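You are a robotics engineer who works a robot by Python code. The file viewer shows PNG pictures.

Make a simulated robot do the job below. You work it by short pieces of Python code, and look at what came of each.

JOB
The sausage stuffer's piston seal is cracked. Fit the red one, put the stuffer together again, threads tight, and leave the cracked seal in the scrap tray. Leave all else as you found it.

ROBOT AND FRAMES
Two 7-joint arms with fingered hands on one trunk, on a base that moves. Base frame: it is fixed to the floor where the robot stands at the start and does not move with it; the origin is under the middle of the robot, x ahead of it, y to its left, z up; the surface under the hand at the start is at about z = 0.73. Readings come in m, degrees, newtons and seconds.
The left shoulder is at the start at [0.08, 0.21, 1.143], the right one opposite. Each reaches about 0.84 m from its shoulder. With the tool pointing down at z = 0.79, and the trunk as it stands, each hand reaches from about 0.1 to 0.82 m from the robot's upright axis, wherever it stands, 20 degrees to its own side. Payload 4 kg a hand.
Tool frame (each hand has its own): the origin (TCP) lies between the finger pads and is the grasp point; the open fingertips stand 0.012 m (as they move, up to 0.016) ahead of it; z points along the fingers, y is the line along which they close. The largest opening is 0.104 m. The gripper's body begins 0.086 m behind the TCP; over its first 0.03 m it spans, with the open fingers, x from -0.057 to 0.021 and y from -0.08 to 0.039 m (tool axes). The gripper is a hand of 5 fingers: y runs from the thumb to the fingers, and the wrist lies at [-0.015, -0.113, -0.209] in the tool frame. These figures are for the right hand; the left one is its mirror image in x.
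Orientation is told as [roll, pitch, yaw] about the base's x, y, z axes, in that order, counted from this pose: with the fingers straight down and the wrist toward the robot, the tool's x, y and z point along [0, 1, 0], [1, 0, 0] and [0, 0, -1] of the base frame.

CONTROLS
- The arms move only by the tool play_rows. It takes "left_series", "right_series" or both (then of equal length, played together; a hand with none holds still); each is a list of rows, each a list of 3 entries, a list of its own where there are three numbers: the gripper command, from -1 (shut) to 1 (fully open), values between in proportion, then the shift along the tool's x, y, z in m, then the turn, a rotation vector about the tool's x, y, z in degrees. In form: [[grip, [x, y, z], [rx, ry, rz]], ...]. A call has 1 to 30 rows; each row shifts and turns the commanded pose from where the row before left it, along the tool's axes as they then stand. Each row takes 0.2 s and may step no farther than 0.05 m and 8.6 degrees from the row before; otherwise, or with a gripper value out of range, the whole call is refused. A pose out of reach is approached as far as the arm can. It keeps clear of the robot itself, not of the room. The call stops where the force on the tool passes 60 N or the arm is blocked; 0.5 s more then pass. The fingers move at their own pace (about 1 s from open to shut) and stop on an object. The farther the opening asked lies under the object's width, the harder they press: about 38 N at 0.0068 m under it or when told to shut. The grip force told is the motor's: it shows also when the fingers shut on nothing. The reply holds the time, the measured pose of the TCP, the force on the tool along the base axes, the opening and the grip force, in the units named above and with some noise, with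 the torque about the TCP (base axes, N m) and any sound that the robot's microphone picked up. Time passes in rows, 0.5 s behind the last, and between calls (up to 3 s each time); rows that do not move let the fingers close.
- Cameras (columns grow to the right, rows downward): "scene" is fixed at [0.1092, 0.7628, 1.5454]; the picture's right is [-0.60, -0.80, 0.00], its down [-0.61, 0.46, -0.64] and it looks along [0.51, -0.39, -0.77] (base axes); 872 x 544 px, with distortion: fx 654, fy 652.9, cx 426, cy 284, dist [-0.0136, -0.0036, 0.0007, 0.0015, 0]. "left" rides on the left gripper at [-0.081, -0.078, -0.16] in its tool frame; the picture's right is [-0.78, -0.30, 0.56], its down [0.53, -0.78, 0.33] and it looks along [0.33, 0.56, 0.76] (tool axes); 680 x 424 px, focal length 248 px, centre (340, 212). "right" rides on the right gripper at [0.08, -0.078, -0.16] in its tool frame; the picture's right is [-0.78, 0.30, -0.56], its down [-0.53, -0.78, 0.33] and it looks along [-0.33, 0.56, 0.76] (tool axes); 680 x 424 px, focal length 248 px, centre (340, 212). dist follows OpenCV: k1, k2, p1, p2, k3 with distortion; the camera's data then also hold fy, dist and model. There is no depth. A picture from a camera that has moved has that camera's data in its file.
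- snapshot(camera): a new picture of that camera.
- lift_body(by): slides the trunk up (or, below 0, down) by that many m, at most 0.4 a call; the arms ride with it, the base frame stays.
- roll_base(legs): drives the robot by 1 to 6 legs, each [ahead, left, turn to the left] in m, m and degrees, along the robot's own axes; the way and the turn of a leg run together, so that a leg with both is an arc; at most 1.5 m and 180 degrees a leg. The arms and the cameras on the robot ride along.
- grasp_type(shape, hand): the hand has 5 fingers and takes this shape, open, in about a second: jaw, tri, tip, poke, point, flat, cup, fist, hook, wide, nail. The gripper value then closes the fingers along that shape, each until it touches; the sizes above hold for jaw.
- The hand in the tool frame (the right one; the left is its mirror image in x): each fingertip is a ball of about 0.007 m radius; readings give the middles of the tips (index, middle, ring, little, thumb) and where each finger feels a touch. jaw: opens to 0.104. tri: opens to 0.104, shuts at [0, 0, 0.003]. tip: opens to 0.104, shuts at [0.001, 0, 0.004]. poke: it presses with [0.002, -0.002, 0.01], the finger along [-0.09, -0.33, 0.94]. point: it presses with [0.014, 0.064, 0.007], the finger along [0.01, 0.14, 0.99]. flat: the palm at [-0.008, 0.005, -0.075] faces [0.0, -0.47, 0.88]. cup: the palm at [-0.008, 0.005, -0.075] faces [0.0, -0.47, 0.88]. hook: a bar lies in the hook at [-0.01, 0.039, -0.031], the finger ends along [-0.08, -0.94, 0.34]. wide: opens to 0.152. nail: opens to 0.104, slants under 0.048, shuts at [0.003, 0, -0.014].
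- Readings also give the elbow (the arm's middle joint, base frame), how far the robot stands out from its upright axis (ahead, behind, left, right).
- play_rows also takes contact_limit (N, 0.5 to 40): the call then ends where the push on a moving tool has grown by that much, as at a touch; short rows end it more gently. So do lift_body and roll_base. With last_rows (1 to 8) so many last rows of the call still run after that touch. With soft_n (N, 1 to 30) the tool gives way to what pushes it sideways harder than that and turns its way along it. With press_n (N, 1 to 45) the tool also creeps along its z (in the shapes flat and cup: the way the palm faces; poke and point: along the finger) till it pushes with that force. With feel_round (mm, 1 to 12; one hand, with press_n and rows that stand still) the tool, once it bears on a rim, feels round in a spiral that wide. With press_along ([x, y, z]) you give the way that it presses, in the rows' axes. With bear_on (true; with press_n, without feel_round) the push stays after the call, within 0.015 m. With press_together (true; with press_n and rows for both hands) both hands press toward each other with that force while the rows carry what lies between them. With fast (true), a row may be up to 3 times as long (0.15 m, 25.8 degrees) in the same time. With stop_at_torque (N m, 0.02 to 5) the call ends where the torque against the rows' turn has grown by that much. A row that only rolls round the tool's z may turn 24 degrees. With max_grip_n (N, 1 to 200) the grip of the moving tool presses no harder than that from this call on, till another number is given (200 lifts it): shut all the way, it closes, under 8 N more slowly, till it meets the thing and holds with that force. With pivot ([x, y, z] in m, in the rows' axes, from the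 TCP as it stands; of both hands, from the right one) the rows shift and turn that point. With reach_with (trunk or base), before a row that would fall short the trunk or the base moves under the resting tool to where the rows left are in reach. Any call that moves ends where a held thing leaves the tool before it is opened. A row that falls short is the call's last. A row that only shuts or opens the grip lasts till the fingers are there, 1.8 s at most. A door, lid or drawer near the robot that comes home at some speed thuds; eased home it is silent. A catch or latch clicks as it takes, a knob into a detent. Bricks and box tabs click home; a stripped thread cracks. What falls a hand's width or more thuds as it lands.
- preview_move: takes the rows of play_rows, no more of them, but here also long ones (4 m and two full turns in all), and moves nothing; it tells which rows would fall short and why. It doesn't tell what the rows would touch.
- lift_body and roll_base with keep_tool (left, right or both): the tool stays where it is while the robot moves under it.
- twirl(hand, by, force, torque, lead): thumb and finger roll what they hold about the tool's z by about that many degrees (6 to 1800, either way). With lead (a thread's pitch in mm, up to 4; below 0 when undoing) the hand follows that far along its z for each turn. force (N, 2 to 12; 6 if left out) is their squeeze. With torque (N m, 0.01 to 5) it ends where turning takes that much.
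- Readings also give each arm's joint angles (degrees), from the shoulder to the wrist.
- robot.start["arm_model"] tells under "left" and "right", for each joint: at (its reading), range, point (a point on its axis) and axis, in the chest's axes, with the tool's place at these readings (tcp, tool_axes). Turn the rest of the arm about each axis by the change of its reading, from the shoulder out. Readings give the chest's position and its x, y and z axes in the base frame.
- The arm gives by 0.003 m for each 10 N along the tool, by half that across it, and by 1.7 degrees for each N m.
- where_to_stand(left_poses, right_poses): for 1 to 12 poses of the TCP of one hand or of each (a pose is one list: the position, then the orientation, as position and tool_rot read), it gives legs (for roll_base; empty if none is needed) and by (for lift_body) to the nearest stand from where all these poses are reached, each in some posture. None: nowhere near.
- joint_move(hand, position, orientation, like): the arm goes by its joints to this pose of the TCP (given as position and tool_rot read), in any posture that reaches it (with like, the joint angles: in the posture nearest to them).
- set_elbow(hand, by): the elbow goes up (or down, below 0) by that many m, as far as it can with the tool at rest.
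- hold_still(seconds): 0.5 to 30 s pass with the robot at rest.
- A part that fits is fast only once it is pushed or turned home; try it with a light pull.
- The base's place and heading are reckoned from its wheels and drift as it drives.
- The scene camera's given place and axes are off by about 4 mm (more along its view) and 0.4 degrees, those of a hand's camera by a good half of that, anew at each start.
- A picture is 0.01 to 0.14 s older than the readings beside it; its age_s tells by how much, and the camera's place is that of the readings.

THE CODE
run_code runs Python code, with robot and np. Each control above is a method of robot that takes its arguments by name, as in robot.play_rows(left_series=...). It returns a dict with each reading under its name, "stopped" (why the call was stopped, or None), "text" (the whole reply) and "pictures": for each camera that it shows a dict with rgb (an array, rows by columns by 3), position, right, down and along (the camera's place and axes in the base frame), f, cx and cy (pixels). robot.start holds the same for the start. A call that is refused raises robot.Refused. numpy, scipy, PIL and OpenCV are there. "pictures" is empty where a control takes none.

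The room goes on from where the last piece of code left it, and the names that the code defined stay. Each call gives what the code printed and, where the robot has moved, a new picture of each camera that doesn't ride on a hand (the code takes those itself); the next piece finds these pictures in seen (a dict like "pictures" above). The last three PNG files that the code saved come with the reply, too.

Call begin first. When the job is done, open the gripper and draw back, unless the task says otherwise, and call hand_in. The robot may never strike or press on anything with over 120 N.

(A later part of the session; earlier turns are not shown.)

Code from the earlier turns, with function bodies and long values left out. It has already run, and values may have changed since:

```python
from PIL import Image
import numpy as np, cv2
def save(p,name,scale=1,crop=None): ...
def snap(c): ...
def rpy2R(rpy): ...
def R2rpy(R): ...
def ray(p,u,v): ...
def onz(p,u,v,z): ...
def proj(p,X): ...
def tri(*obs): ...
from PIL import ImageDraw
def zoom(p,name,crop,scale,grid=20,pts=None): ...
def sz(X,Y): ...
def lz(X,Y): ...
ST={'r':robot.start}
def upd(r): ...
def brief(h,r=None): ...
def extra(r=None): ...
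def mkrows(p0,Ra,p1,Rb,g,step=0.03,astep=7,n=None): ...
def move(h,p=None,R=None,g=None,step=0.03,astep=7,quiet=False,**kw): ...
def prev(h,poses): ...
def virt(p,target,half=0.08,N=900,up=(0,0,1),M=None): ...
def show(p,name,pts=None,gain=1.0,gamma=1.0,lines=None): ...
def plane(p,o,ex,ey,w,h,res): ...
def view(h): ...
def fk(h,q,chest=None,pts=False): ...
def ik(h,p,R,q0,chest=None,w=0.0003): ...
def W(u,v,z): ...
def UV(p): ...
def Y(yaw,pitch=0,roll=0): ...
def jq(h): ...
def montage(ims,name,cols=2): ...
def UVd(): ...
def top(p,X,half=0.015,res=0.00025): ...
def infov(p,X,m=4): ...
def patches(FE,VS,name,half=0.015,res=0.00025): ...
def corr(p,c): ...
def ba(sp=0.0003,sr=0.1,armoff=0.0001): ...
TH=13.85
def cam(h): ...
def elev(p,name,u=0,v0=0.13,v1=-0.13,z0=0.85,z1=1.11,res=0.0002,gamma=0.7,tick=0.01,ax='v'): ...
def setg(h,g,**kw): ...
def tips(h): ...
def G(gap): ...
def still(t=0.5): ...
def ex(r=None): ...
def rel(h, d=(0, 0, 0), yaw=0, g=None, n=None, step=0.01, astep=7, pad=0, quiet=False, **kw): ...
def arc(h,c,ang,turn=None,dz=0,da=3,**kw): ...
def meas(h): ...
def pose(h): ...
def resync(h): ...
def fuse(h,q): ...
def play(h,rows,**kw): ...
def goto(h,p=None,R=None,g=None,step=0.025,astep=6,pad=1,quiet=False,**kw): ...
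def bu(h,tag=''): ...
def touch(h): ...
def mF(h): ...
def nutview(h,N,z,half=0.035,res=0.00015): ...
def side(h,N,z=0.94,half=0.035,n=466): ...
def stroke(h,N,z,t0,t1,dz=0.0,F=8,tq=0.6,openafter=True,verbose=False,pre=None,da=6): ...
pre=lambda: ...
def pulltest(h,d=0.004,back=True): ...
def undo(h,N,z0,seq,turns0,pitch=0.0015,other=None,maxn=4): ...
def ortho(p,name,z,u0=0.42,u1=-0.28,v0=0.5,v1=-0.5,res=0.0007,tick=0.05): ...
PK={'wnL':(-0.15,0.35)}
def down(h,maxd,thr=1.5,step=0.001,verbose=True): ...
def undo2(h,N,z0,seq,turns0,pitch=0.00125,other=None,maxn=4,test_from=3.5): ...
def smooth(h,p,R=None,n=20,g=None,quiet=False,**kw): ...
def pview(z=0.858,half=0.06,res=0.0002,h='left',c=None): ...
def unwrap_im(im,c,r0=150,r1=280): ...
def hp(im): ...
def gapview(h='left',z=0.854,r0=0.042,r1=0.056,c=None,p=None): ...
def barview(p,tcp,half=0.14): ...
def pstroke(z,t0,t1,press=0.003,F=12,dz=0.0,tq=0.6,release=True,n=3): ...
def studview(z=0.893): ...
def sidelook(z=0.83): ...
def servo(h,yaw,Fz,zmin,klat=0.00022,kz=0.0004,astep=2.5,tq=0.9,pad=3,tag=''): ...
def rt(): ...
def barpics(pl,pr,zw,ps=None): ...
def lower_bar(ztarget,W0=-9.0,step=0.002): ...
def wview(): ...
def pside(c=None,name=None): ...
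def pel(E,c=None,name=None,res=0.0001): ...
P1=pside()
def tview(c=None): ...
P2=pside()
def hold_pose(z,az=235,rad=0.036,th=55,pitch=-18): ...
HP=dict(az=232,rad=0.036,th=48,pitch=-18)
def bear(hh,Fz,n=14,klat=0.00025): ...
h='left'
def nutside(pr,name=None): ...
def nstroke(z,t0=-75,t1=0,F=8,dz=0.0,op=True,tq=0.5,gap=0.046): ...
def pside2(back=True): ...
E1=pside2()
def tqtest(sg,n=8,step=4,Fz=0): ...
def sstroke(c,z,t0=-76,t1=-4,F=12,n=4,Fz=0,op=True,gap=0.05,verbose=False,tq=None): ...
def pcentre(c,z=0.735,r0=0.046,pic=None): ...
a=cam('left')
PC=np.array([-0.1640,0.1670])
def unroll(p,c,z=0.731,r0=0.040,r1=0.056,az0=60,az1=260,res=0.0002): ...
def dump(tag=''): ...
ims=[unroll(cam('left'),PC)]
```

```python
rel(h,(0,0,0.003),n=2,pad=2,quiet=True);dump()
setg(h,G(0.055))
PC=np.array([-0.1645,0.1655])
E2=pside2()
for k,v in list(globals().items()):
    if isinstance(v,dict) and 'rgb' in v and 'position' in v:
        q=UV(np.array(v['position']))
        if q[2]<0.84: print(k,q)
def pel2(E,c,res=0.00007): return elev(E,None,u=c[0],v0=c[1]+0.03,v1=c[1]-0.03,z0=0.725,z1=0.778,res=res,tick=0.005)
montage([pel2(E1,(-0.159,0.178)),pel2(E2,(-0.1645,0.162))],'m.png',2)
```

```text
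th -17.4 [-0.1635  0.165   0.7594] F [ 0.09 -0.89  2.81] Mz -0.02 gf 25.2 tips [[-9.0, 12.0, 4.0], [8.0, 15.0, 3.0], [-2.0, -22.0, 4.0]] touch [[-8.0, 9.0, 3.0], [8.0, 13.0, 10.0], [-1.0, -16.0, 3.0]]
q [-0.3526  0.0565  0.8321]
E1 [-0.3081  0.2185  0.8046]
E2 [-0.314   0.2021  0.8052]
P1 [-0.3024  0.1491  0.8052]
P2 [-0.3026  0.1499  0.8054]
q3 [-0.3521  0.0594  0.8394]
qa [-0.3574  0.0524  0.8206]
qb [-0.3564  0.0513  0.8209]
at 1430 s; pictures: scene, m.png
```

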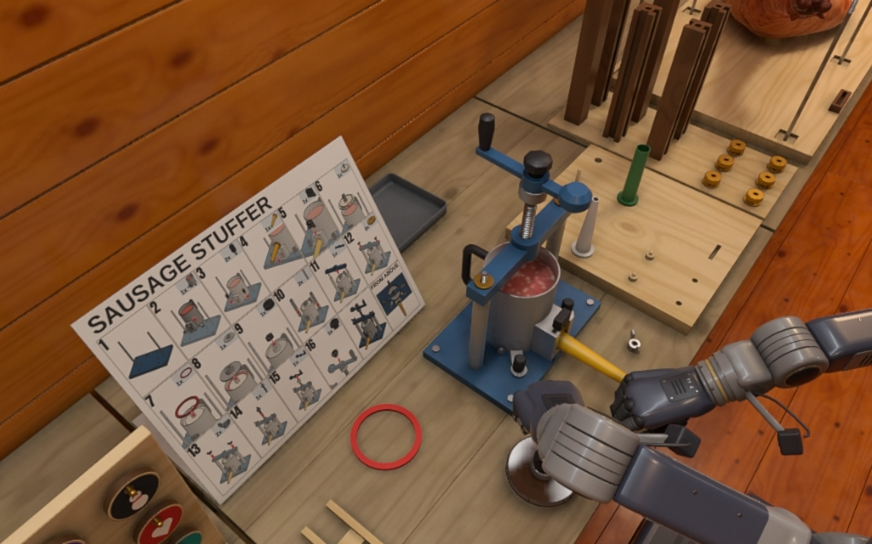

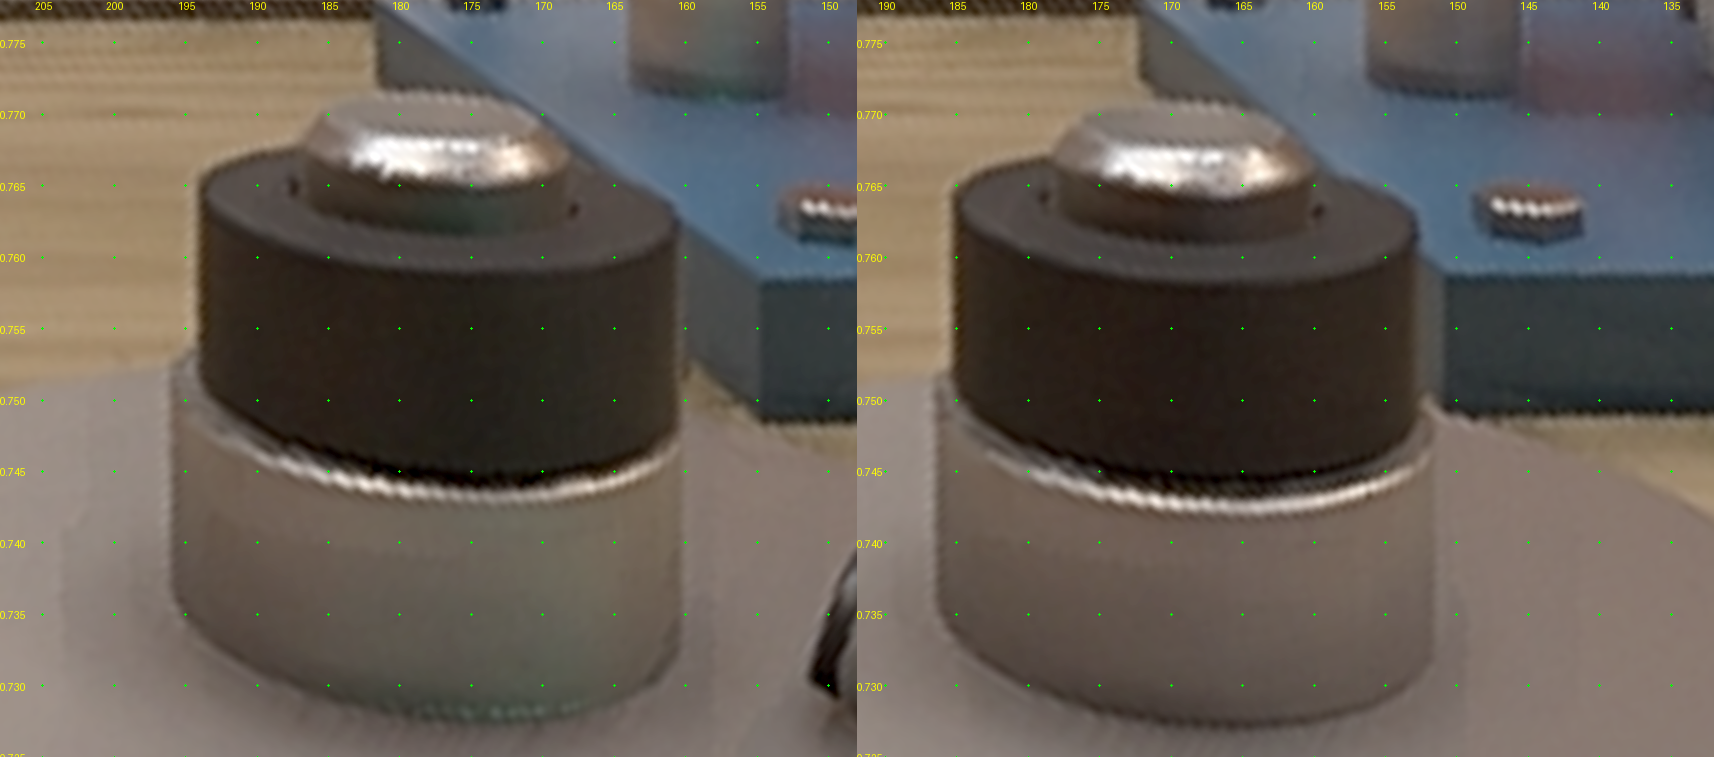

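```python
goto(h,W(-0.10,0.25,0.87),Y(-50),quiet=True)
a=cam('left');Image.fromarray(pcentre(PC,pic=a)).save('m.png')
p,R=hold_pose(0.755,**HP);goto('right',p,R,quiet=True,contact_limit=5)
p,R=hold_pose(0.739,**HP);goto('right',p,R,quiet=True,contact_limit=5)
still(0.6);bear('right',25,n=22)
print(ST['r']['right_moment'])
```

```text
[-0.2149  0.0835  0.7213] [-0.32 -0.22  4.03] [0.0142, 0.0634, -0.0014] 
   [-0.2146  0.0839  0.7213] [-1.02 -0.82  6.84] [0.0143, 0.0624, 0.0001] 
   [-0.2151  0.0849  0.7205] [-0.89 -0.9   7.83] [0.0143, 0.0624, 0.0001] 
   [-0.2151  0.0852  0.72  ] [-0.93 -1.05 10.77] [0.0143, 0.0624, 0.0001] 
   [-0.2156  0.0852  0.7179] [-0.58 -0.8  12.48] [0.0143, 0.0647, -0.0018] 
   [-0.2153  0.0852  0.7177] [-1.16 -0.89 14.62] [0.0134, 0.0633, 0.0002] 
   [-0.2156  0.0841  0.718 ] [-0.62 -0.71 16.3 ] [0.0145, 0.0636, 0.0] 
   [-0.2145  0.0843  0.7158] [ 0.1  -0.28 17.61] [0.014, 0.0638, -0.0014] 
   [-0.2133  0.0852  0.7176] [-1.68 -1.35 20.7 ] [0.0143, 0.0628, 0.0] 
   [-0.214   0.0855  0.717 ] [-1.25 -0.76 22.23] [0.0143, 0.0628, 0.0] 
   [-0.2144  0.0854  0.7165] [-0.45 -0.95 22.7 ] [0.014, 0.0643, -0.0008] 
   [-0.2134  0.085   0.7146] [-0.5  -0.77 24.66] [0.0143, 0.0629, -0.0005] 
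[1.47, -0.36, -0.06]
at 1449 s; pictures: scene, m.png
```

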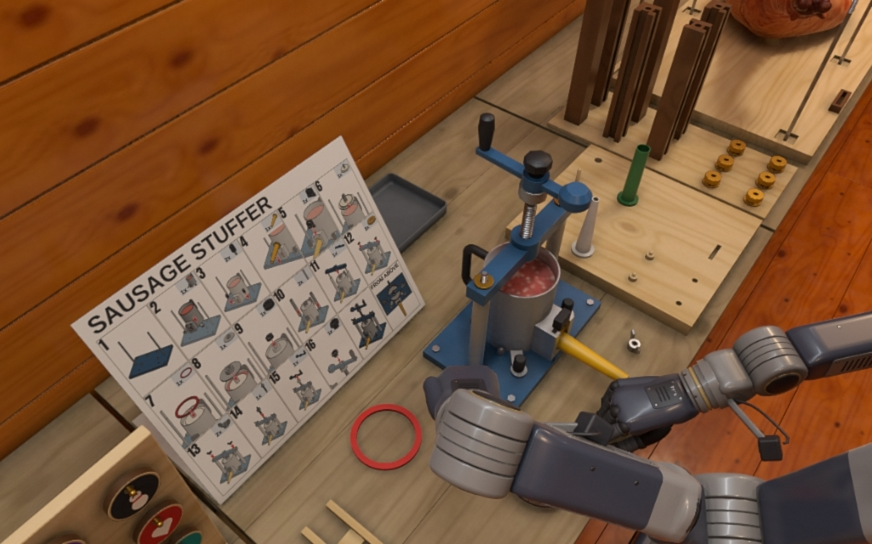

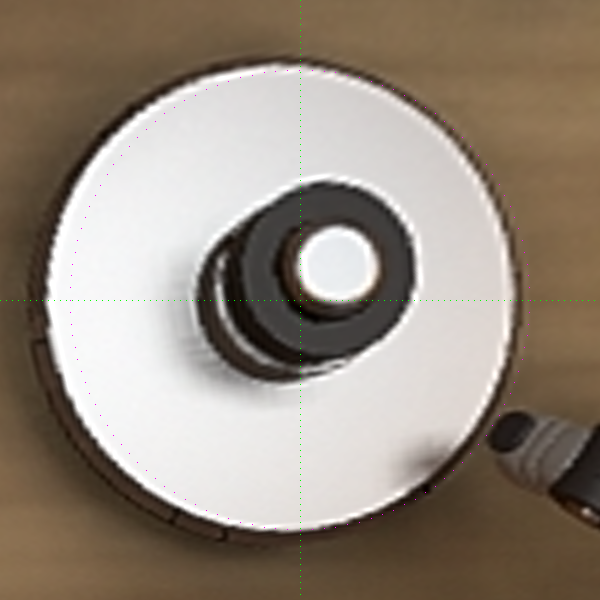

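```python
PC=np.array([-0.1645,0.168])
goto(h,W(*PC,0.80),Y(-76),quiet=True,contact_limit=6)
goto(h,W(*PC,0.761),Y(-76),quiet=True,contact_limit=4)
def dump(tag=''):
    r=ST['r'];print(tag,'th %.1f'%(r[h+'_tool_rot'][2]-TH),UV(meas(h)[0]),'F',mF(h) if h+'_mean force' in r else '','Mz',r[h+'_moment'][2],'gf',r[h+'_gripper_force'],'tips',[np.round(np.array(r[h+'_fingertips'][i])*1000,0).astype(int).tolist() for i in (0,1,4)],'touch',[None if t is None else np.round(np.array(t)*1000,0).astype(int).tolist() for t in [(touch(h) or [None]*5)[i] for i in (0,1,4)]],'R',r['right_wrist_force'],r['right_moment'][2],r['stopped'] or '')
ims=[]
for F in (4,10,38):
    setg(h,-1,max_grip_n=F);still(1.5);dump('F%d'%F)
    for i in range(4):
        rel(h,yaw=5,astep=5,pad=2,quiet=True);dump()
    ims.append(unroll(cam('left'),PC))
montage(ims,'m.png',1)
```

```text
F4 th -75.8 [-0.1656  0.1677  0.7607] F [ 0.08 -0.38  0.14] Mz -0.03 gf 4.1 tips [[-9, 16, 4], [9, 17, 4], [0, -25, 2]] touch [[-8, 10, 4], [7, 11, 5], [0, -18, 4]] R [0.7, 1.0, 24.8] 0.01 
 th -71.5 [-0.1657  0.1677  0.7607] F [-0.36 -0.54 -0.08] Mz -0.04 gf 3.3 tips [[-9, 16, 5], [9, 17, 4], [0, -25, 3]] touch [[-7, 10, 5], [7, 12, 4], [0, -18, 3]] R [-0.3, -0.4, 24.8] 0.07 
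 th -66.0 [-0.1656  0.1677  0.7605] F [-0.58 -0.89  0.5 ] Mz -0.04 gf 2.7 tips [[-8, 15, 4], [9, 17, 4], [-1, -23, 3]] touch [[-6, 10, 4], [7, 11, 4], [3, -18, 2]] R [1.1, 1.2, 24.4] -0.01 
 th -61.0 [-0.1656  0.1674  0.7607] F [-1.11 -1.23  0.33] Mz -0.03 gf 3.4 tips [[-8, 15, 4], [9, 17, 4], [-1, -24, 2]] touch [[-7, 10, 4], [8, 10, 4], [1, -18, 2]] R [0.2, 0.4, 25.0] -0.01 
 th -56.4 [-0.1658  0.1677  0.7606] F [-0.87 -2.41 -0.22] Mz -0.09 gf 3.7 tips [[-8, 15, 4], [9, 17, 4], [0, -23, 3]] touch [[-6, 10, 4], [8, 12, 4], [1, -16, 3]] R [0.5, 0.1, 24.6] -0.01 
F10 th -56.4 [-0.1658  0.1683  0.761 ] F [-0.52 -2.49  0.37] Mz -0.02 gf 10.1 tips [[-9, 14, 3], [9, 17, 4], [0, -22, 4]] touch [[-8, 10, 4], [8, 11, 3], [1, -17, 4]] R [1.0, 1.9, 23.9] -0.03 
 th -51.2 [-0.1658  0.1678  0.761 ] F [-0.64 -1.61  0.95] Mz -0.07 gf 10.2 tips [[-9, 13, 4], [9, 16, 4], [0, -22, 4]] touch [[-6, 10, 3], [8, 12, 3], [1, -17, 2]] R [0.3, 0.4, 24.9] -0.02 
 th -46.4 [-0.1656  0.1679  0.7609] F [ 0.73 -2.65  1.  ] Mz -0.1 gf 9.9 tips [[-9, 13, 4], [9, 16, 4], [0, -22, 4]] touch [[-7, 9, 5], [8, 12, 4], [1, -17, 4]] R [-0.8, 0.6, 24.6] -0.01 
 th -41.2 [-0.1648  0.1688  0.7613] F [ 0.5  -2.38  0.14] Mz -0.07 gf 10.3 tips [[-9, 13, 4], [9, 16, 4], [0, -22, 4]] touch [[-6, 9, 4], [7, 12, 4], [1, -17, 3]] R [1.3, 1.2, 24.5] 0.01 
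 th -36.1 [-0.1646  0.1688  0.7612] F [-0.04 -1.65  1.71] Mz -0.04 gf 10.3 tips [[-9, 13, 4], [9, 16, 4], [0, -22, 4]] touch [[-6, 8, 5], [9, 13, 3], [1, -17, 3]] R [0.5, 0.7, 25.1] 0.02 
F38 th -36.2 [-0.1667  0.1658  0.7606] F [ 0.29 -1.71  0.46] Mz 0.07 gf 38.0 tips [[-4, 14, 4], [9, 16, 4], [-1, -21, 3]] touch [[-2, 10, 4], [7, 12, 4], [1, -17, 4]] R [1.0, 2.1, 24.0] 0.05 
 th -31.5 [-0.1671  0.1656  0.7606] F [-2.2  -4.94 -0.08] Mz -0.06 gf 38.1 tips [[-7, 12, 4], [10, 16, 4], [1, -20, 3]] touch [[-5, 9, 3], [9, 12, 4], [2, -16, 3]] R [1.1, 0.9, 24.7] 0.01 
 th -26.5 [-0.1669  0.1654  0.7605] F [-1.71 -5.32  0.61] Mz -0.01 gf 37.9 tips [[-7, 12, 4], [10, 16, 4], [2, -20, 2]] touch [[-5, 8, 3], [9, 13, 4], [4, -16, 2]] R [0.7, 2.9, 23.6] 0.0 
 th -21.1 [-0.1657  0.1671  0.7605] F [-1.79 -4.67 -0.01] Mz -0.02 gf 37.5 tips [[-11, 10, 3], [8, 17, 4], [0, -20, 2]] touch [[-9, 7, 3], [8, 13, 5], [2, -16, 2]] R [0.7, 1.7, 24.4] 0.02 
 th -16.6 [-0.1655  0.1668  0.7606] F [-0.68 -3.49  0.13] Mz -0.07 gf 38.0 tips [[-10, 10, 3], [8, 17, 4], [1, -21, 4]] touch [[-8, 6, 3], [8, 13, 4], [2, -16, 3]] R [-0.4, 0.3, 23.6] 0.06
at 1475 s; pictures: scene, m.png
```

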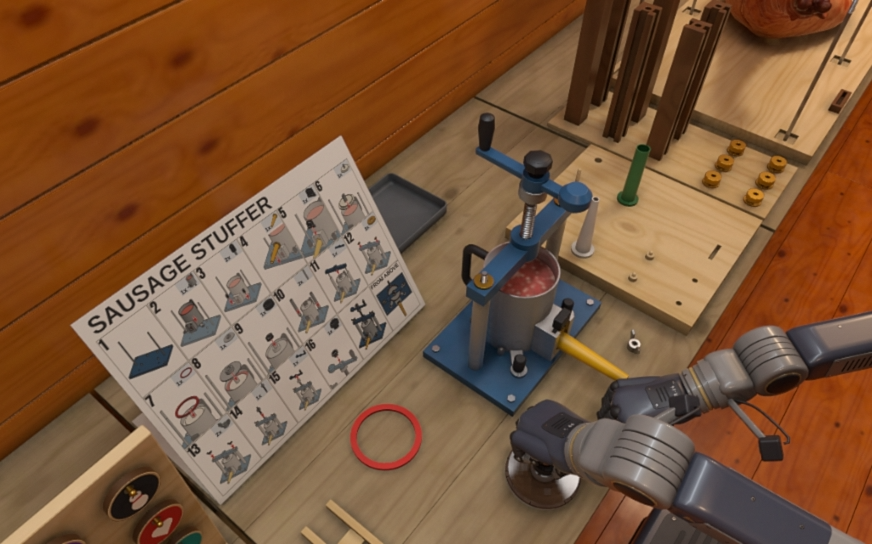

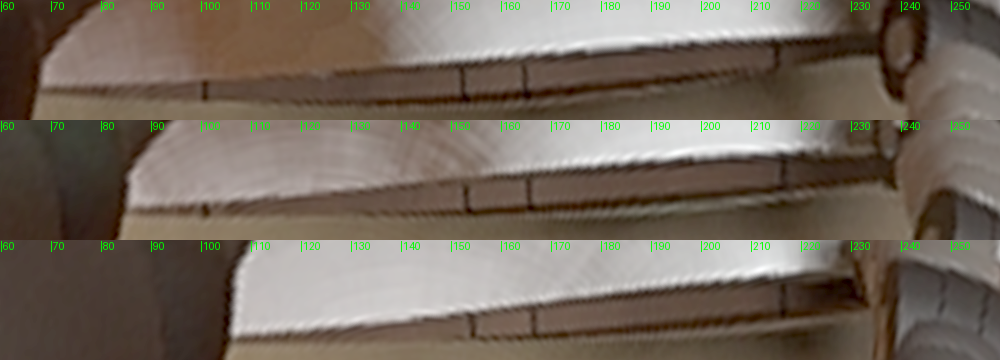

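```python
setg(h,-1,max_grip_n=15);still(0.6)
servo(h,0,0,0.757);servo(h,0,0,0.757)
for i in range(5):
    rel(h,(0,0,0.001),n=1,pad=4,quiet=True);dump()
    if mF(h)[2]<-6:break
q=cam('right');p=cam('left')
montage([pel2(P1,(-0.155,0.113),0.0001),pel2(P2,(-0.155,0.113),0.0001),pel2(E2,(-0.1645,0.162),0.0001),nutside(q),virt(p,W(*PC,0.757),half=0.03,N=450)['rgb']],'m.png',3)
```

```text
th -16.2 m [-0.1655  0.1667  0.7602] F [ 0.62 -1.17  1.22] Mz 0.02 gap 0.0198 gf 10.4  
 th -16.1 m [-0.1657  0.168   0.7625] F [ 0.39  1.04 -0.2 ] Mz 0.05 gap 0.0198 gf 10.3  
 th -16.1 [-0.1659  0.1677  0.7628] F [ 0.86 -0.16 -2.83] Mz 0.03 gf 15.0 tips [[-8, 13, 4], [9, 16, 5], [-1, -22, 3]] touch [[-6, 8, 4], [8, 12, 4], [-1, -17, 3]] R [-0.7, 0.1, 23.7] 0.05 
 th -16.1 [-0.1657  0.1678  0.7629] F [-0.5  -1.07 -3.69] Mz 0.04 gf 14.8 tips [[-8, 12, 4], [9, 16, 5], [-1, -22, 3]] touch [[-6, 8, 4], [8, 12, 4], [0, -17, 3]] R [0.0, 0.4, 24.7] 0.01 
 th -16.1 [-0.165   0.1677  0.7637] F [-0.39 -1.91 -5.93] Mz 0.03 gf 14.6 tips [[-10, 13, 4], [9, 16, 5], [-1, -22, 3]] touch [[-6, 8, 4], [9, 12, 4], [1, -17, 3]] R [-0.5, 1.7, 24.6] 0.05 
 th -16.1 [-0.1656  0.1678  0.7664] F [-0.12 -0.7  -0.23] Mz 0.02 gf 10.4 tips [[-10, 13, 4], [8, 17, 4], [2, -22, 3]] touch [[-6, 8, 4], [7, 12, 4], [2, -17, 2]] R [-0.1, 0.6, 24.7] 0.0 
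 th -16.1 [-0.1637  0.1673  0.7676] F [-0.34 -0.5  -0.25] Mz 0.0 gf 10.7 tips [[-10, 13, 4], [8, 16, 4], [0, -22, 3]] touch [[-6, 8, 5], [6, 12, 4], [0, -16, 2]] R [0.1, 0.7, 25.6] 0.06
at 1484 s; pictures: scene, m.png
```

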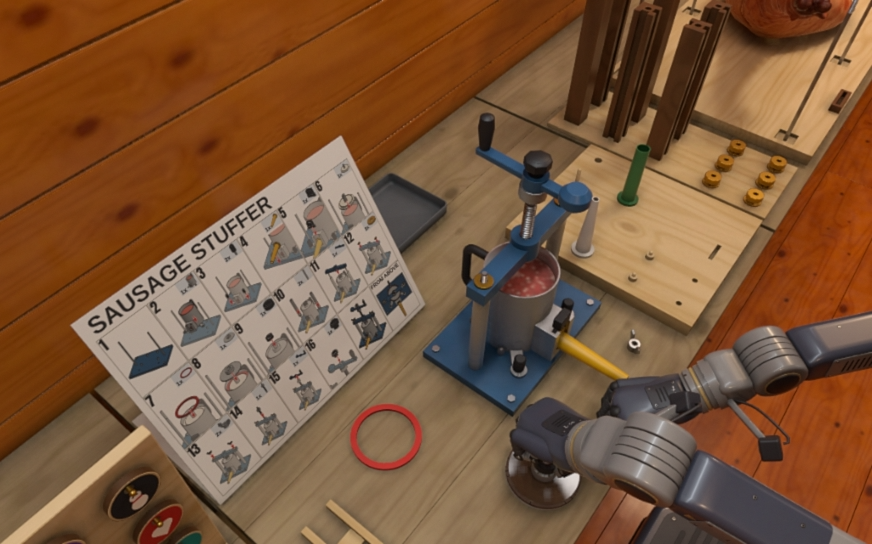

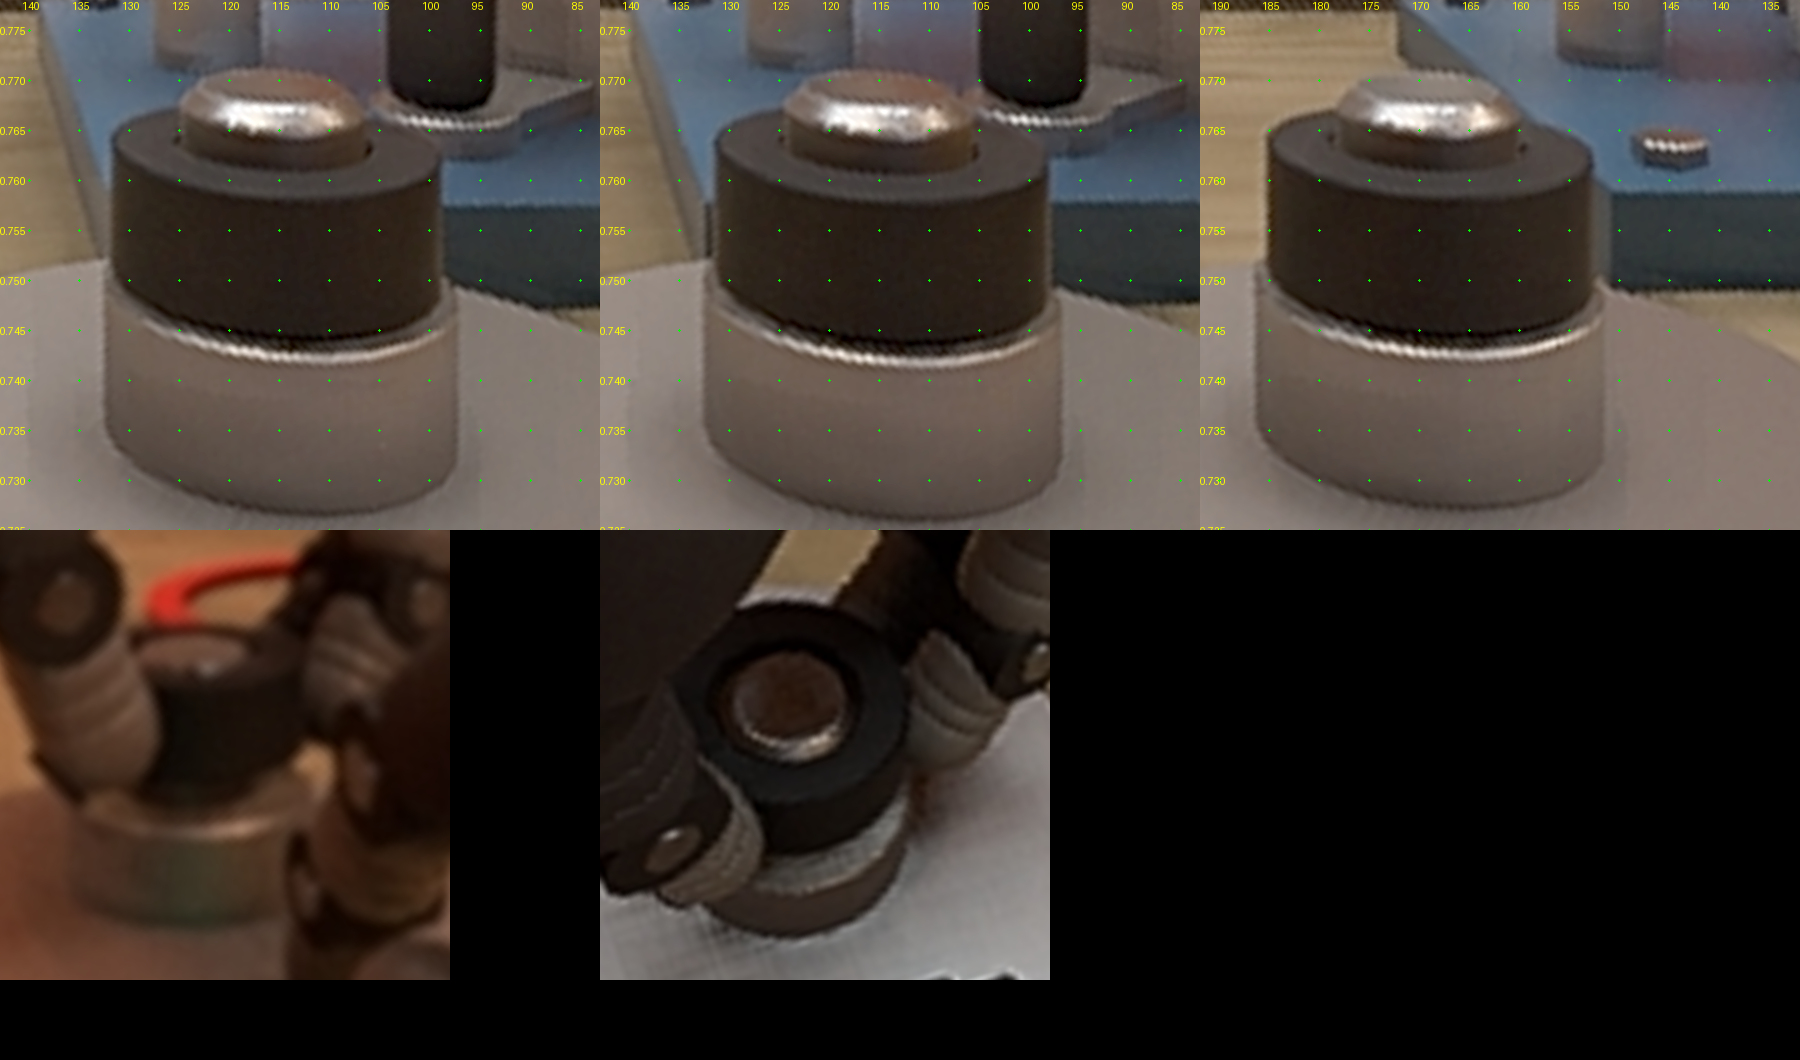

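```python
for i in range(5):
    rel(h,(0,0,0.003),n=2,pad=2,quiet=True);dump()
    if mF(h)[2]<-5:break
else:
    rel(h,(0,0,0.025),step=0.008,pad=2,quiet=True);dump()
q=cam('right');p=cam('left')
montage([virt(q,W(*PC,0.77),half=0.05,N=700)['rgb'],virt(p,W(*PC,0.77),half=0.05,N=700)['rgb']],'m.png',2)
print(UV(pose(h)[0]))
```

```text
th -16.1 [-0.1652  0.1669  0.7687] F [ 0.17  0.23 -0.23] Mz 0.01 gf 10.8 tips [[-9, 13, 4], [8, 16, 4], [-1, -22, 3]] touch [[-5, 8, 4], [7, 12, 4], [1, -17, 3]] R [0.1, 0.4, 26.4] 0.04 
 th -16.1 [-0.1653  0.1675  0.7725] F [ 0.2  -0.03  0.15] Mz 0.02 gf 10.5 tips [[-9, 13, 4], [8, 16, 4], [-1, -22, 3]] touch [[-6, 8, 4], [7, 12, 3], [0, -17, 3]] R [1.0, 0.5, 23.9] -0.01 
 th -16.4 [-0.1655  0.1679  0.7755] F [-0.01 -0.18 -0.16] Mz -0.06 gf 10.6 tips [[-9, 13, 4], [8, 16, 4], [-1, -22, 3]] touch [[-6, 9, 5], [6, 12, 4], [0, -17, 2]] R [-0.2, 1.1, 25.4] -0.02 
 th -16.1 [-0.1663  0.1668  0.7786] F [-0.34 -0.1  -0.41] Mz 0.01 gf 10.9 tips [[-9, 13, 4], [8, 16, 4], [-1, -22, 3]] touch [[-6, 9, 3], [7, 12, 4], [0, -17, 3]] R [-0.9, -0.1, 25.0] -0.02 
 th -16.1 [-0.166   0.1667  0.7828] F [ 0.38 -0.07  0.1 ] Mz 0.01 gf 10.1 tips [[-9, 13, 4], [8, 17, 4], [-1, -21, 3]] touch [[-6, 9, 4], [8, 12, 4], [0, -16, 3]] R [0.6, 0.0, 24.9] -0.02 
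 th -16.1 [-0.1649  0.1674  0.8054] F [-0.01  0.59 -0.06] Mz -0.02 gf 10.5 tips [[-9, 13, 4], [8, 17, 4], [-1, -21, 3]] touch [[-6, 9, 4], [8, 12, 4], [0, -17, 2]] R [-0.3, -0.5, 24.9] 0.0 
[-0.1654  0.1672  0.8066]
at 1492 s; pictures: scene, m.png
```

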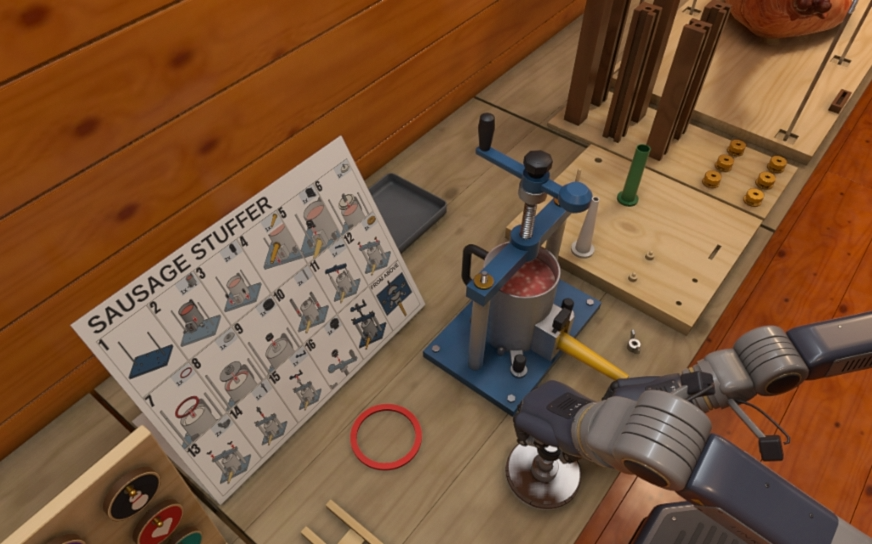

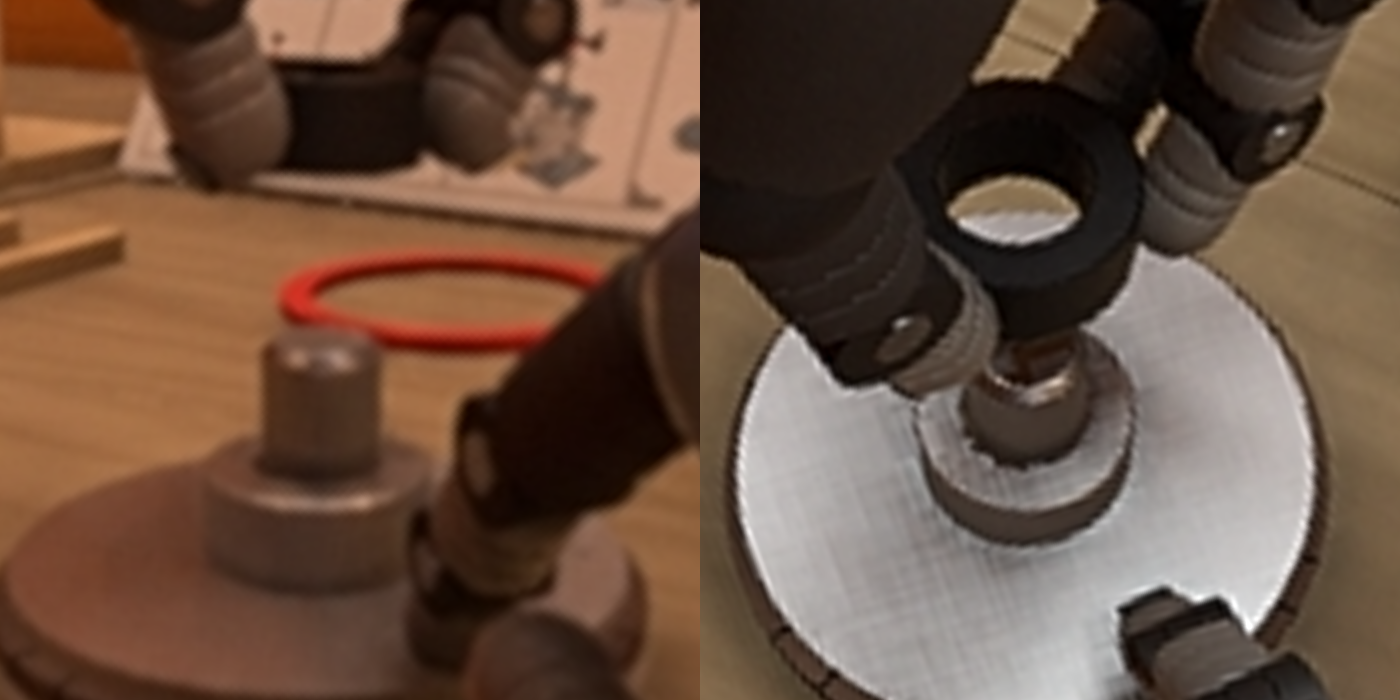

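```python
PK['collar']=(-0.205,0.272)
goto(h,W(*PK['collar'],0.80),Y(-16),quiet=True)
goto(h,W(*PK['collar'],0.738),Y(-16),quiet=True,contact_limit=3)
down(h,0.010,thr=1.0);dump()
print(UV(pose(h)[0]))
PKZ={'collar':pose(h)[0][2]}
setg(h,G(0.048));rel(h,(0,0,0.07),quiet=True)
rel('right',(0,0,0.03),step=0.005,quiet=True)
rel('right',(-0.02,-0.04,0.03),quiet=True)
goto(h,W(-0.10,0.25,0.87),Y(-50),quiet=True)
a=cam('left');montage([pcentre(PC,pic=a),pcentre(PK['collar'],0.7335,0.016,pic=a)],'m.png',2);save(a,'l.png',2)
```

```text
z 0.7368 [-0.17 -0.1   0.31]
   z 0.7359 [-0.17  0.27  0.07]
   z 0.7349 [-0.08  0.2  -0.19]
   z 0.7340 [-0.09  0.28 -0.04]
   z 0.7329 [-0.37  0.38  0.14]
   z 0.7319 [-0.2   0.15  0.06]
   z 0.7310 [-0.22 -0.27  1.84]
 th -16.1 [-0.2038  0.2714  0.7319] F [-0.09 -0.4   1.69] Mz 0.01 gf 10.6 tips [[-7, 13, 4], [9, 16, 4], [1, -22, 3]] touch [[-6, 9, 5], [8, 12, 4], [1, -17, 4]] R [-0.7, -0.6, 25.1] 0.01 
[-0.2049  0.272   0.731 ]
 l uvz [-0.203   0.2731  0.7315] d [0. 0. 0.] rp [0. 0.] th -16.2 F [1.6 0.6 2.1] M [-0.   -0.05  0.02] gap 0.0472 gf 0.0 STOP stopped in row 2 (left hand): the held thing left the tool; the commanded pose is now the measured one
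  > left_touch: [-, [0.013, 0.0303, 0.0122], -, -, -]
  > right_touch: [[0.0142, 0.0482, 0.008], -, -, -, -]
  > stopped in row 2 (left hand): the held thing left the tool; the commanded pose is now the measured one
at 1514 s; pictures: scene, m.png, l.png
```

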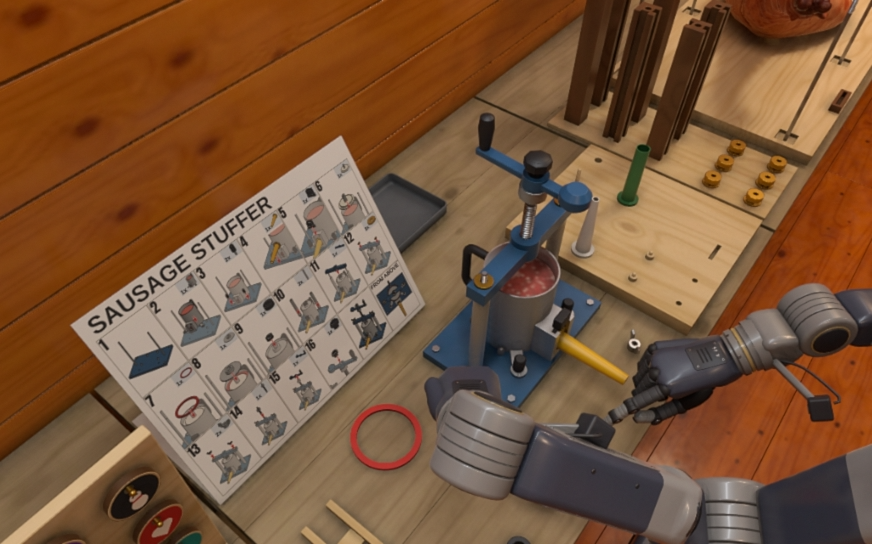

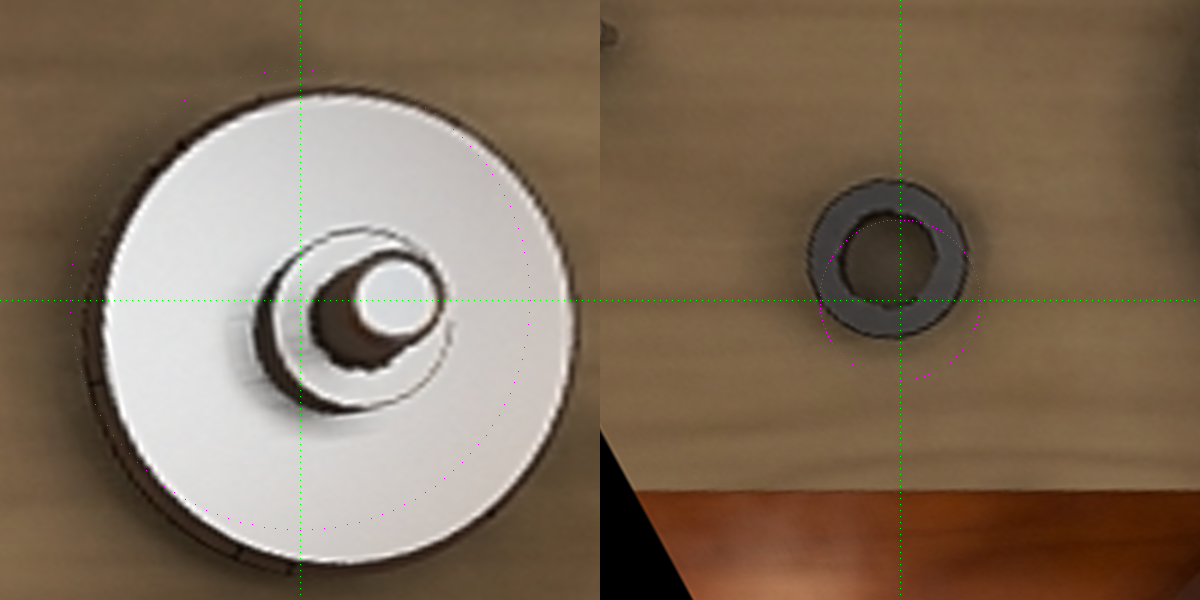

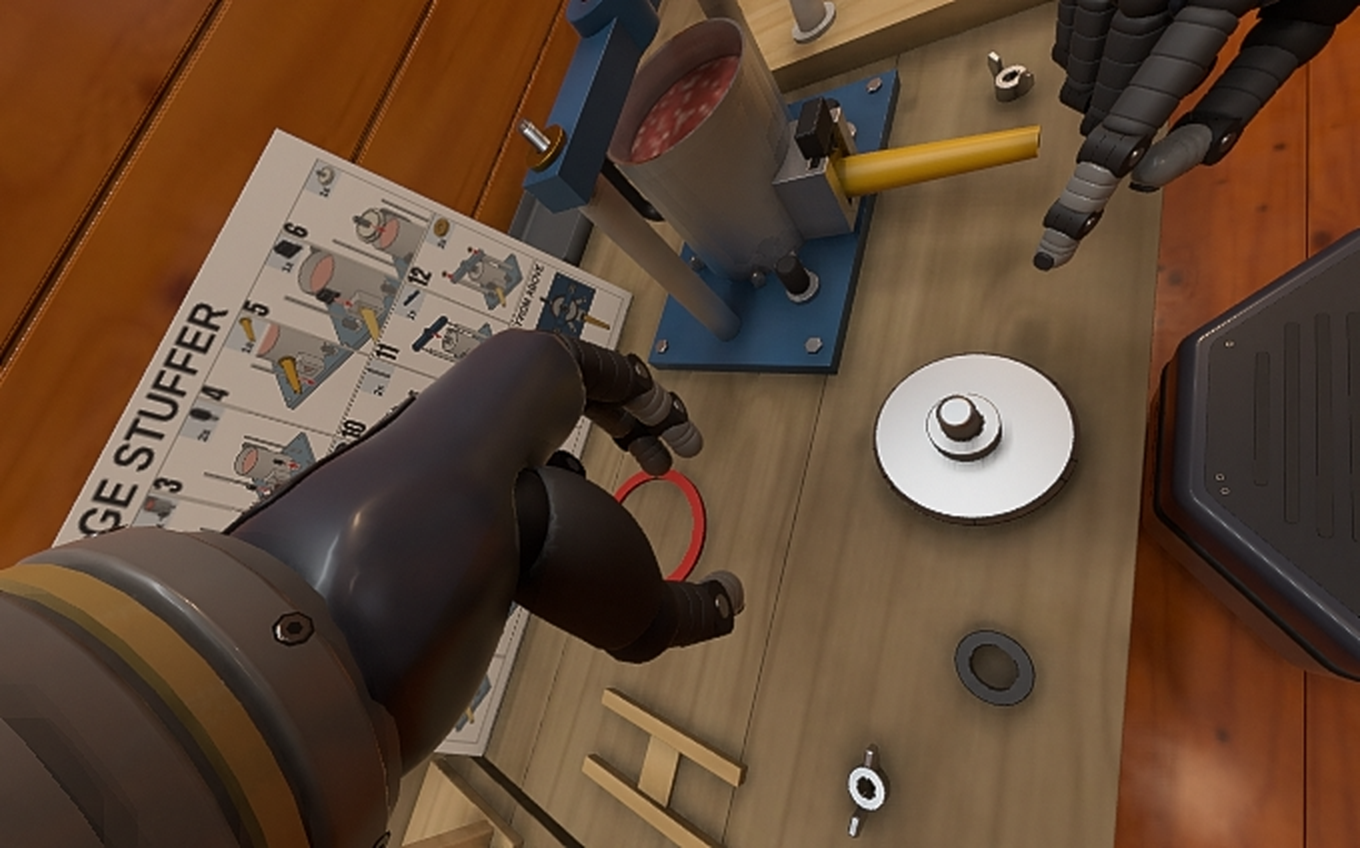

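```python
PK['collar']=(-0.1975,0.2735)
PC=np.array([-0.171,0.159])
def release(hh,gap,lift=0.05,step=0.008):
    setg(hh,G(gap));still(0.5)
    z1=pose(hh)[0][2]+lift
    for k in range(4):
        p=pose(hh)[0].copy()
        if z1-p[2]<0.002:break
        r=rel(hh,(0,0,z1-p[2]),step=step,quiet=True)
        if r['stopped'] and 'held thing' not in r['stopped']: break
    return ST['r']
goto(h,W(*PC,0.80),Y(-30),g=G(0.055),quiet=True,contact_limit=6)
goto(h,W(*PC,0.7475),Y(-30),quiet=True,contact_limit=3)
setg(h,-1,max_grip_n=14);still(1.0);dump()
for i in range(5):
    rel(h,(0,0,0.002),n=2,pad=3,quiet=True);dump()
    if mF(h)[2]<-5:break
q=cam('right');p=cam('left')
montage([virt(q,W(*PC,0.745),half=0.07,N=700)['rgb'],virt(p,W(*PC,0.745),half=0.07,N=700)['rgb']],'m.png',2)
```

```text
l uvz [-0.1708  0.1579  0.748 ] d [0. 0. 0.] rp [-0.1 -0.2] th -30.2 F [-0.5 -0.1  1.3] M [-0.   -0.02 -0.02] gap 0.0542 gf 0.1 STOP stopped in row 4 (left hand): the force on the tool changed by as much as was asked; the commanded pose now lies on the row's line, as far along as the tool got
  > left_touch: [-, [0.0128, 0.0337, 0.0122], -, -, [-0.0042, -0.0386, 0.0117]]
  > stopped in row 4 (left hand): the force on the tool changed by as much as was asked; the commanded pose now lies on the row's line, as far along as the tool got
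 th -30.1 [-0.1705  0.158   0.7482] F [ 0.28 -0.13  1.66] Mz 0.01 gf 10.6 tips [[-10, 13, 5], [9, 17, 3], [0, -24, 3]] touch [[-6, 11, 8], [8, 12, 3], [2, -19, 4]] R [0.2, 0.2, 0.1] -0.02 
 th -30.1 [-0.171   0.1589  0.7501] F [ 0.12  0.26 -0.72] Mz 0.04 gf 13.8 tips [[-9, 13, 3], [8, 17, 5], [-1, -23, 3]] touch [[-6, 9, 4], [8, 11, 4], [0, -18, 3]] R [0.6, -0.2, 0.6] -0.04 
 th -30.1 [-0.1721  0.1596  0.7528] F [ 0.22 -0.06 -1.15] Mz 0.0 gf 13.4 tips [[-9, 13, 3], [8, 17, 4], [-1, -23, 3]] touch [[-6, 9, 3], [8, 11, 4], [1, -18, 2]] R [0.1, 0.8, -0.3] 0.0 
 th -30.1 [-0.1712  0.1591  0.7545] F [ 0.11 -0.06 -1.02] Mz -0.03 gf 14.4 tips [[-9, 13, 3], [9, 15, 4], [-1, -23, 3]] touch [[-6, 10, 5], [8, 12, 4], [1, -18, 3]] R [-0.4, 0.0, 0.4] 0.0 
 th -30.1 [-0.1702  0.159   0.757 ] F [-0.68 -0.17 -1.07] Mz 0.02 gf 13.5 tips [[-9, 13, 3], [9, 15, 4], [0, -23, 2]] touch [[-5, 10, 4], [8, 12, 4], [1, -19, 4]] R [0.0, -0.7, -0.2] 0.04 
 th -30.1 [-0.1708  0.1599  0.7582] F [ 0.05  0.04 -1.04] Mz 0.02 gf 13.8 tips [[-9, 13, 3], [9, 15, 4], [0, -23, 2]] touch [[-6, 9, 5], [7, 12, 5], [1, -18, 3]] R [0.6, -0.6, -0.3] 0.02
at 1531 s; pictures: scene, m.png
```

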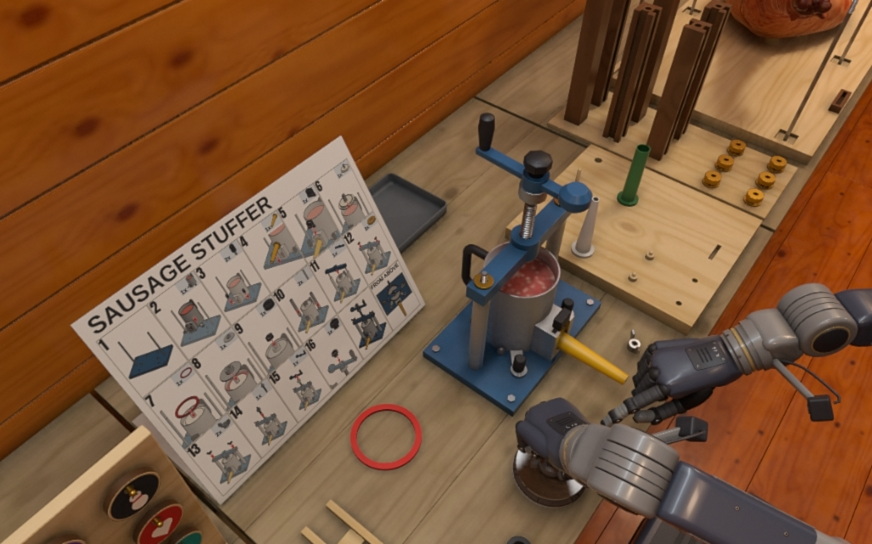

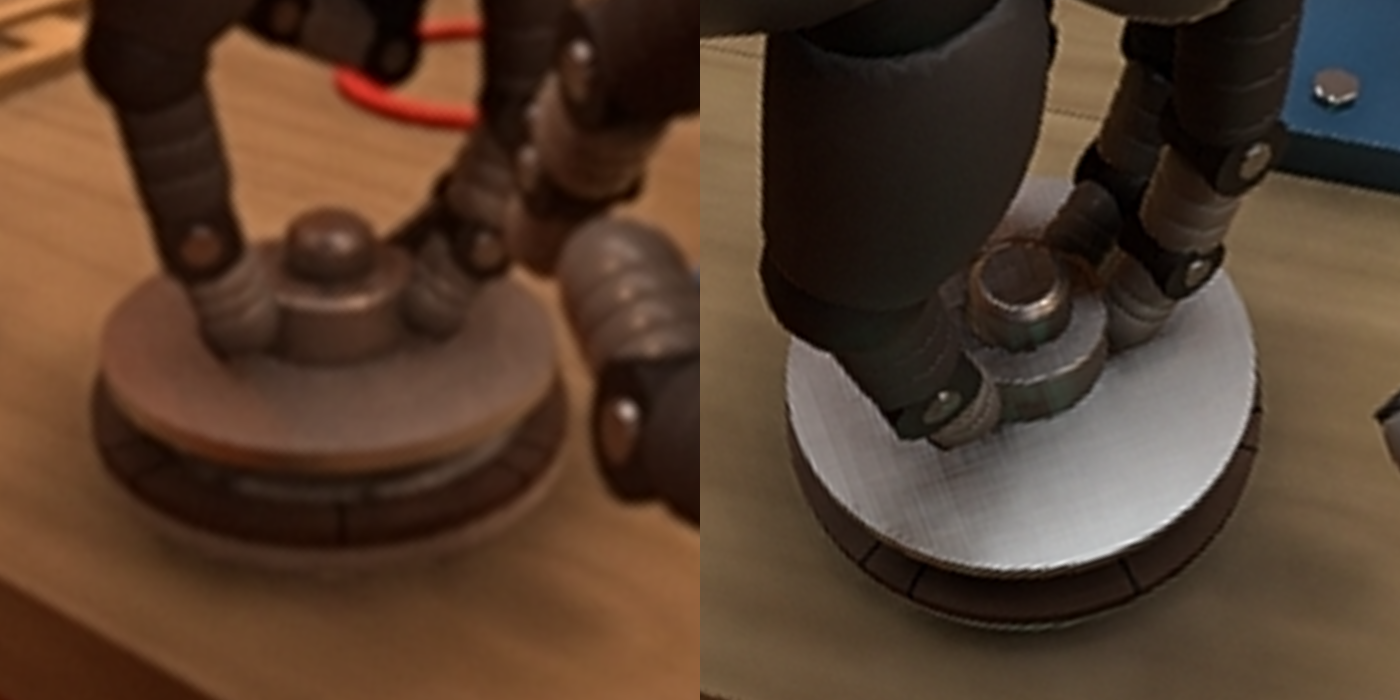

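```python
for i in range(4):
    rel(h,(0,0,0.006),n=3,pad=2,quiet=True);print(UV(meas(h)[0]),mF(h))
    if mF(h)[2]<-2.0:break
else:
    rel(h,(0,0,0.025),step=0.008,pad=2,quiet=True);dump()
im=top(a,W(-0.08,0.27,0.721),0.17,0.0004)
im=Image.fromarray(im);d=ImageDraw.Draw(im)
for u in np.arange(-0.24,0.09,0.02):
    d.text((0,(0.09-u)/0.0004-5),'%.2f'%u,fill=(255,255,0))
    for v in np.arange(0.10,0.441,0.02): d.ellipse([(0.44-v)/0.0004-1,(0.09-u)/0.0004-1,(0.44-v)/0.0004+1,(0.09-u)/0.0004+1],fill=(0,255,0))
for v in np.arange(0.10,0.441,0.04): d.text(((0.44-v)/0.0004-10,0),'%.2f'%v,fill=(255,255,0))
im.save('m.png');save(cam('left'),'l.png',2)
```

```text
[-0.1703  0.1588  0.766 ] [ 0.17 -0.05 -0.7 ]
[-0.1708  0.1594  0.7707] [-0.13  0.2  -1.04]
[-0.1716  0.1593  0.7781] [ 0.03  0.02 -0.95]
[-0.1717  0.1596  0.7837] [ 0.2  -0.24 -0.82]
 th -30.1 [-0.1713  0.1588  0.8102] F [-0.15 -0.13 -0.3 ] Mz -0.03 gf 13.8 tips [[-10, 12, 4], [9, 15, 4], [1, -25, 2]] touch [[-6, 8, 4], [8, 13, 4], [2, -19, 3]] R [1.1, -0.3, 0.0] 0.0
at 1538 s; pictures: scene, m.png, l.png
```

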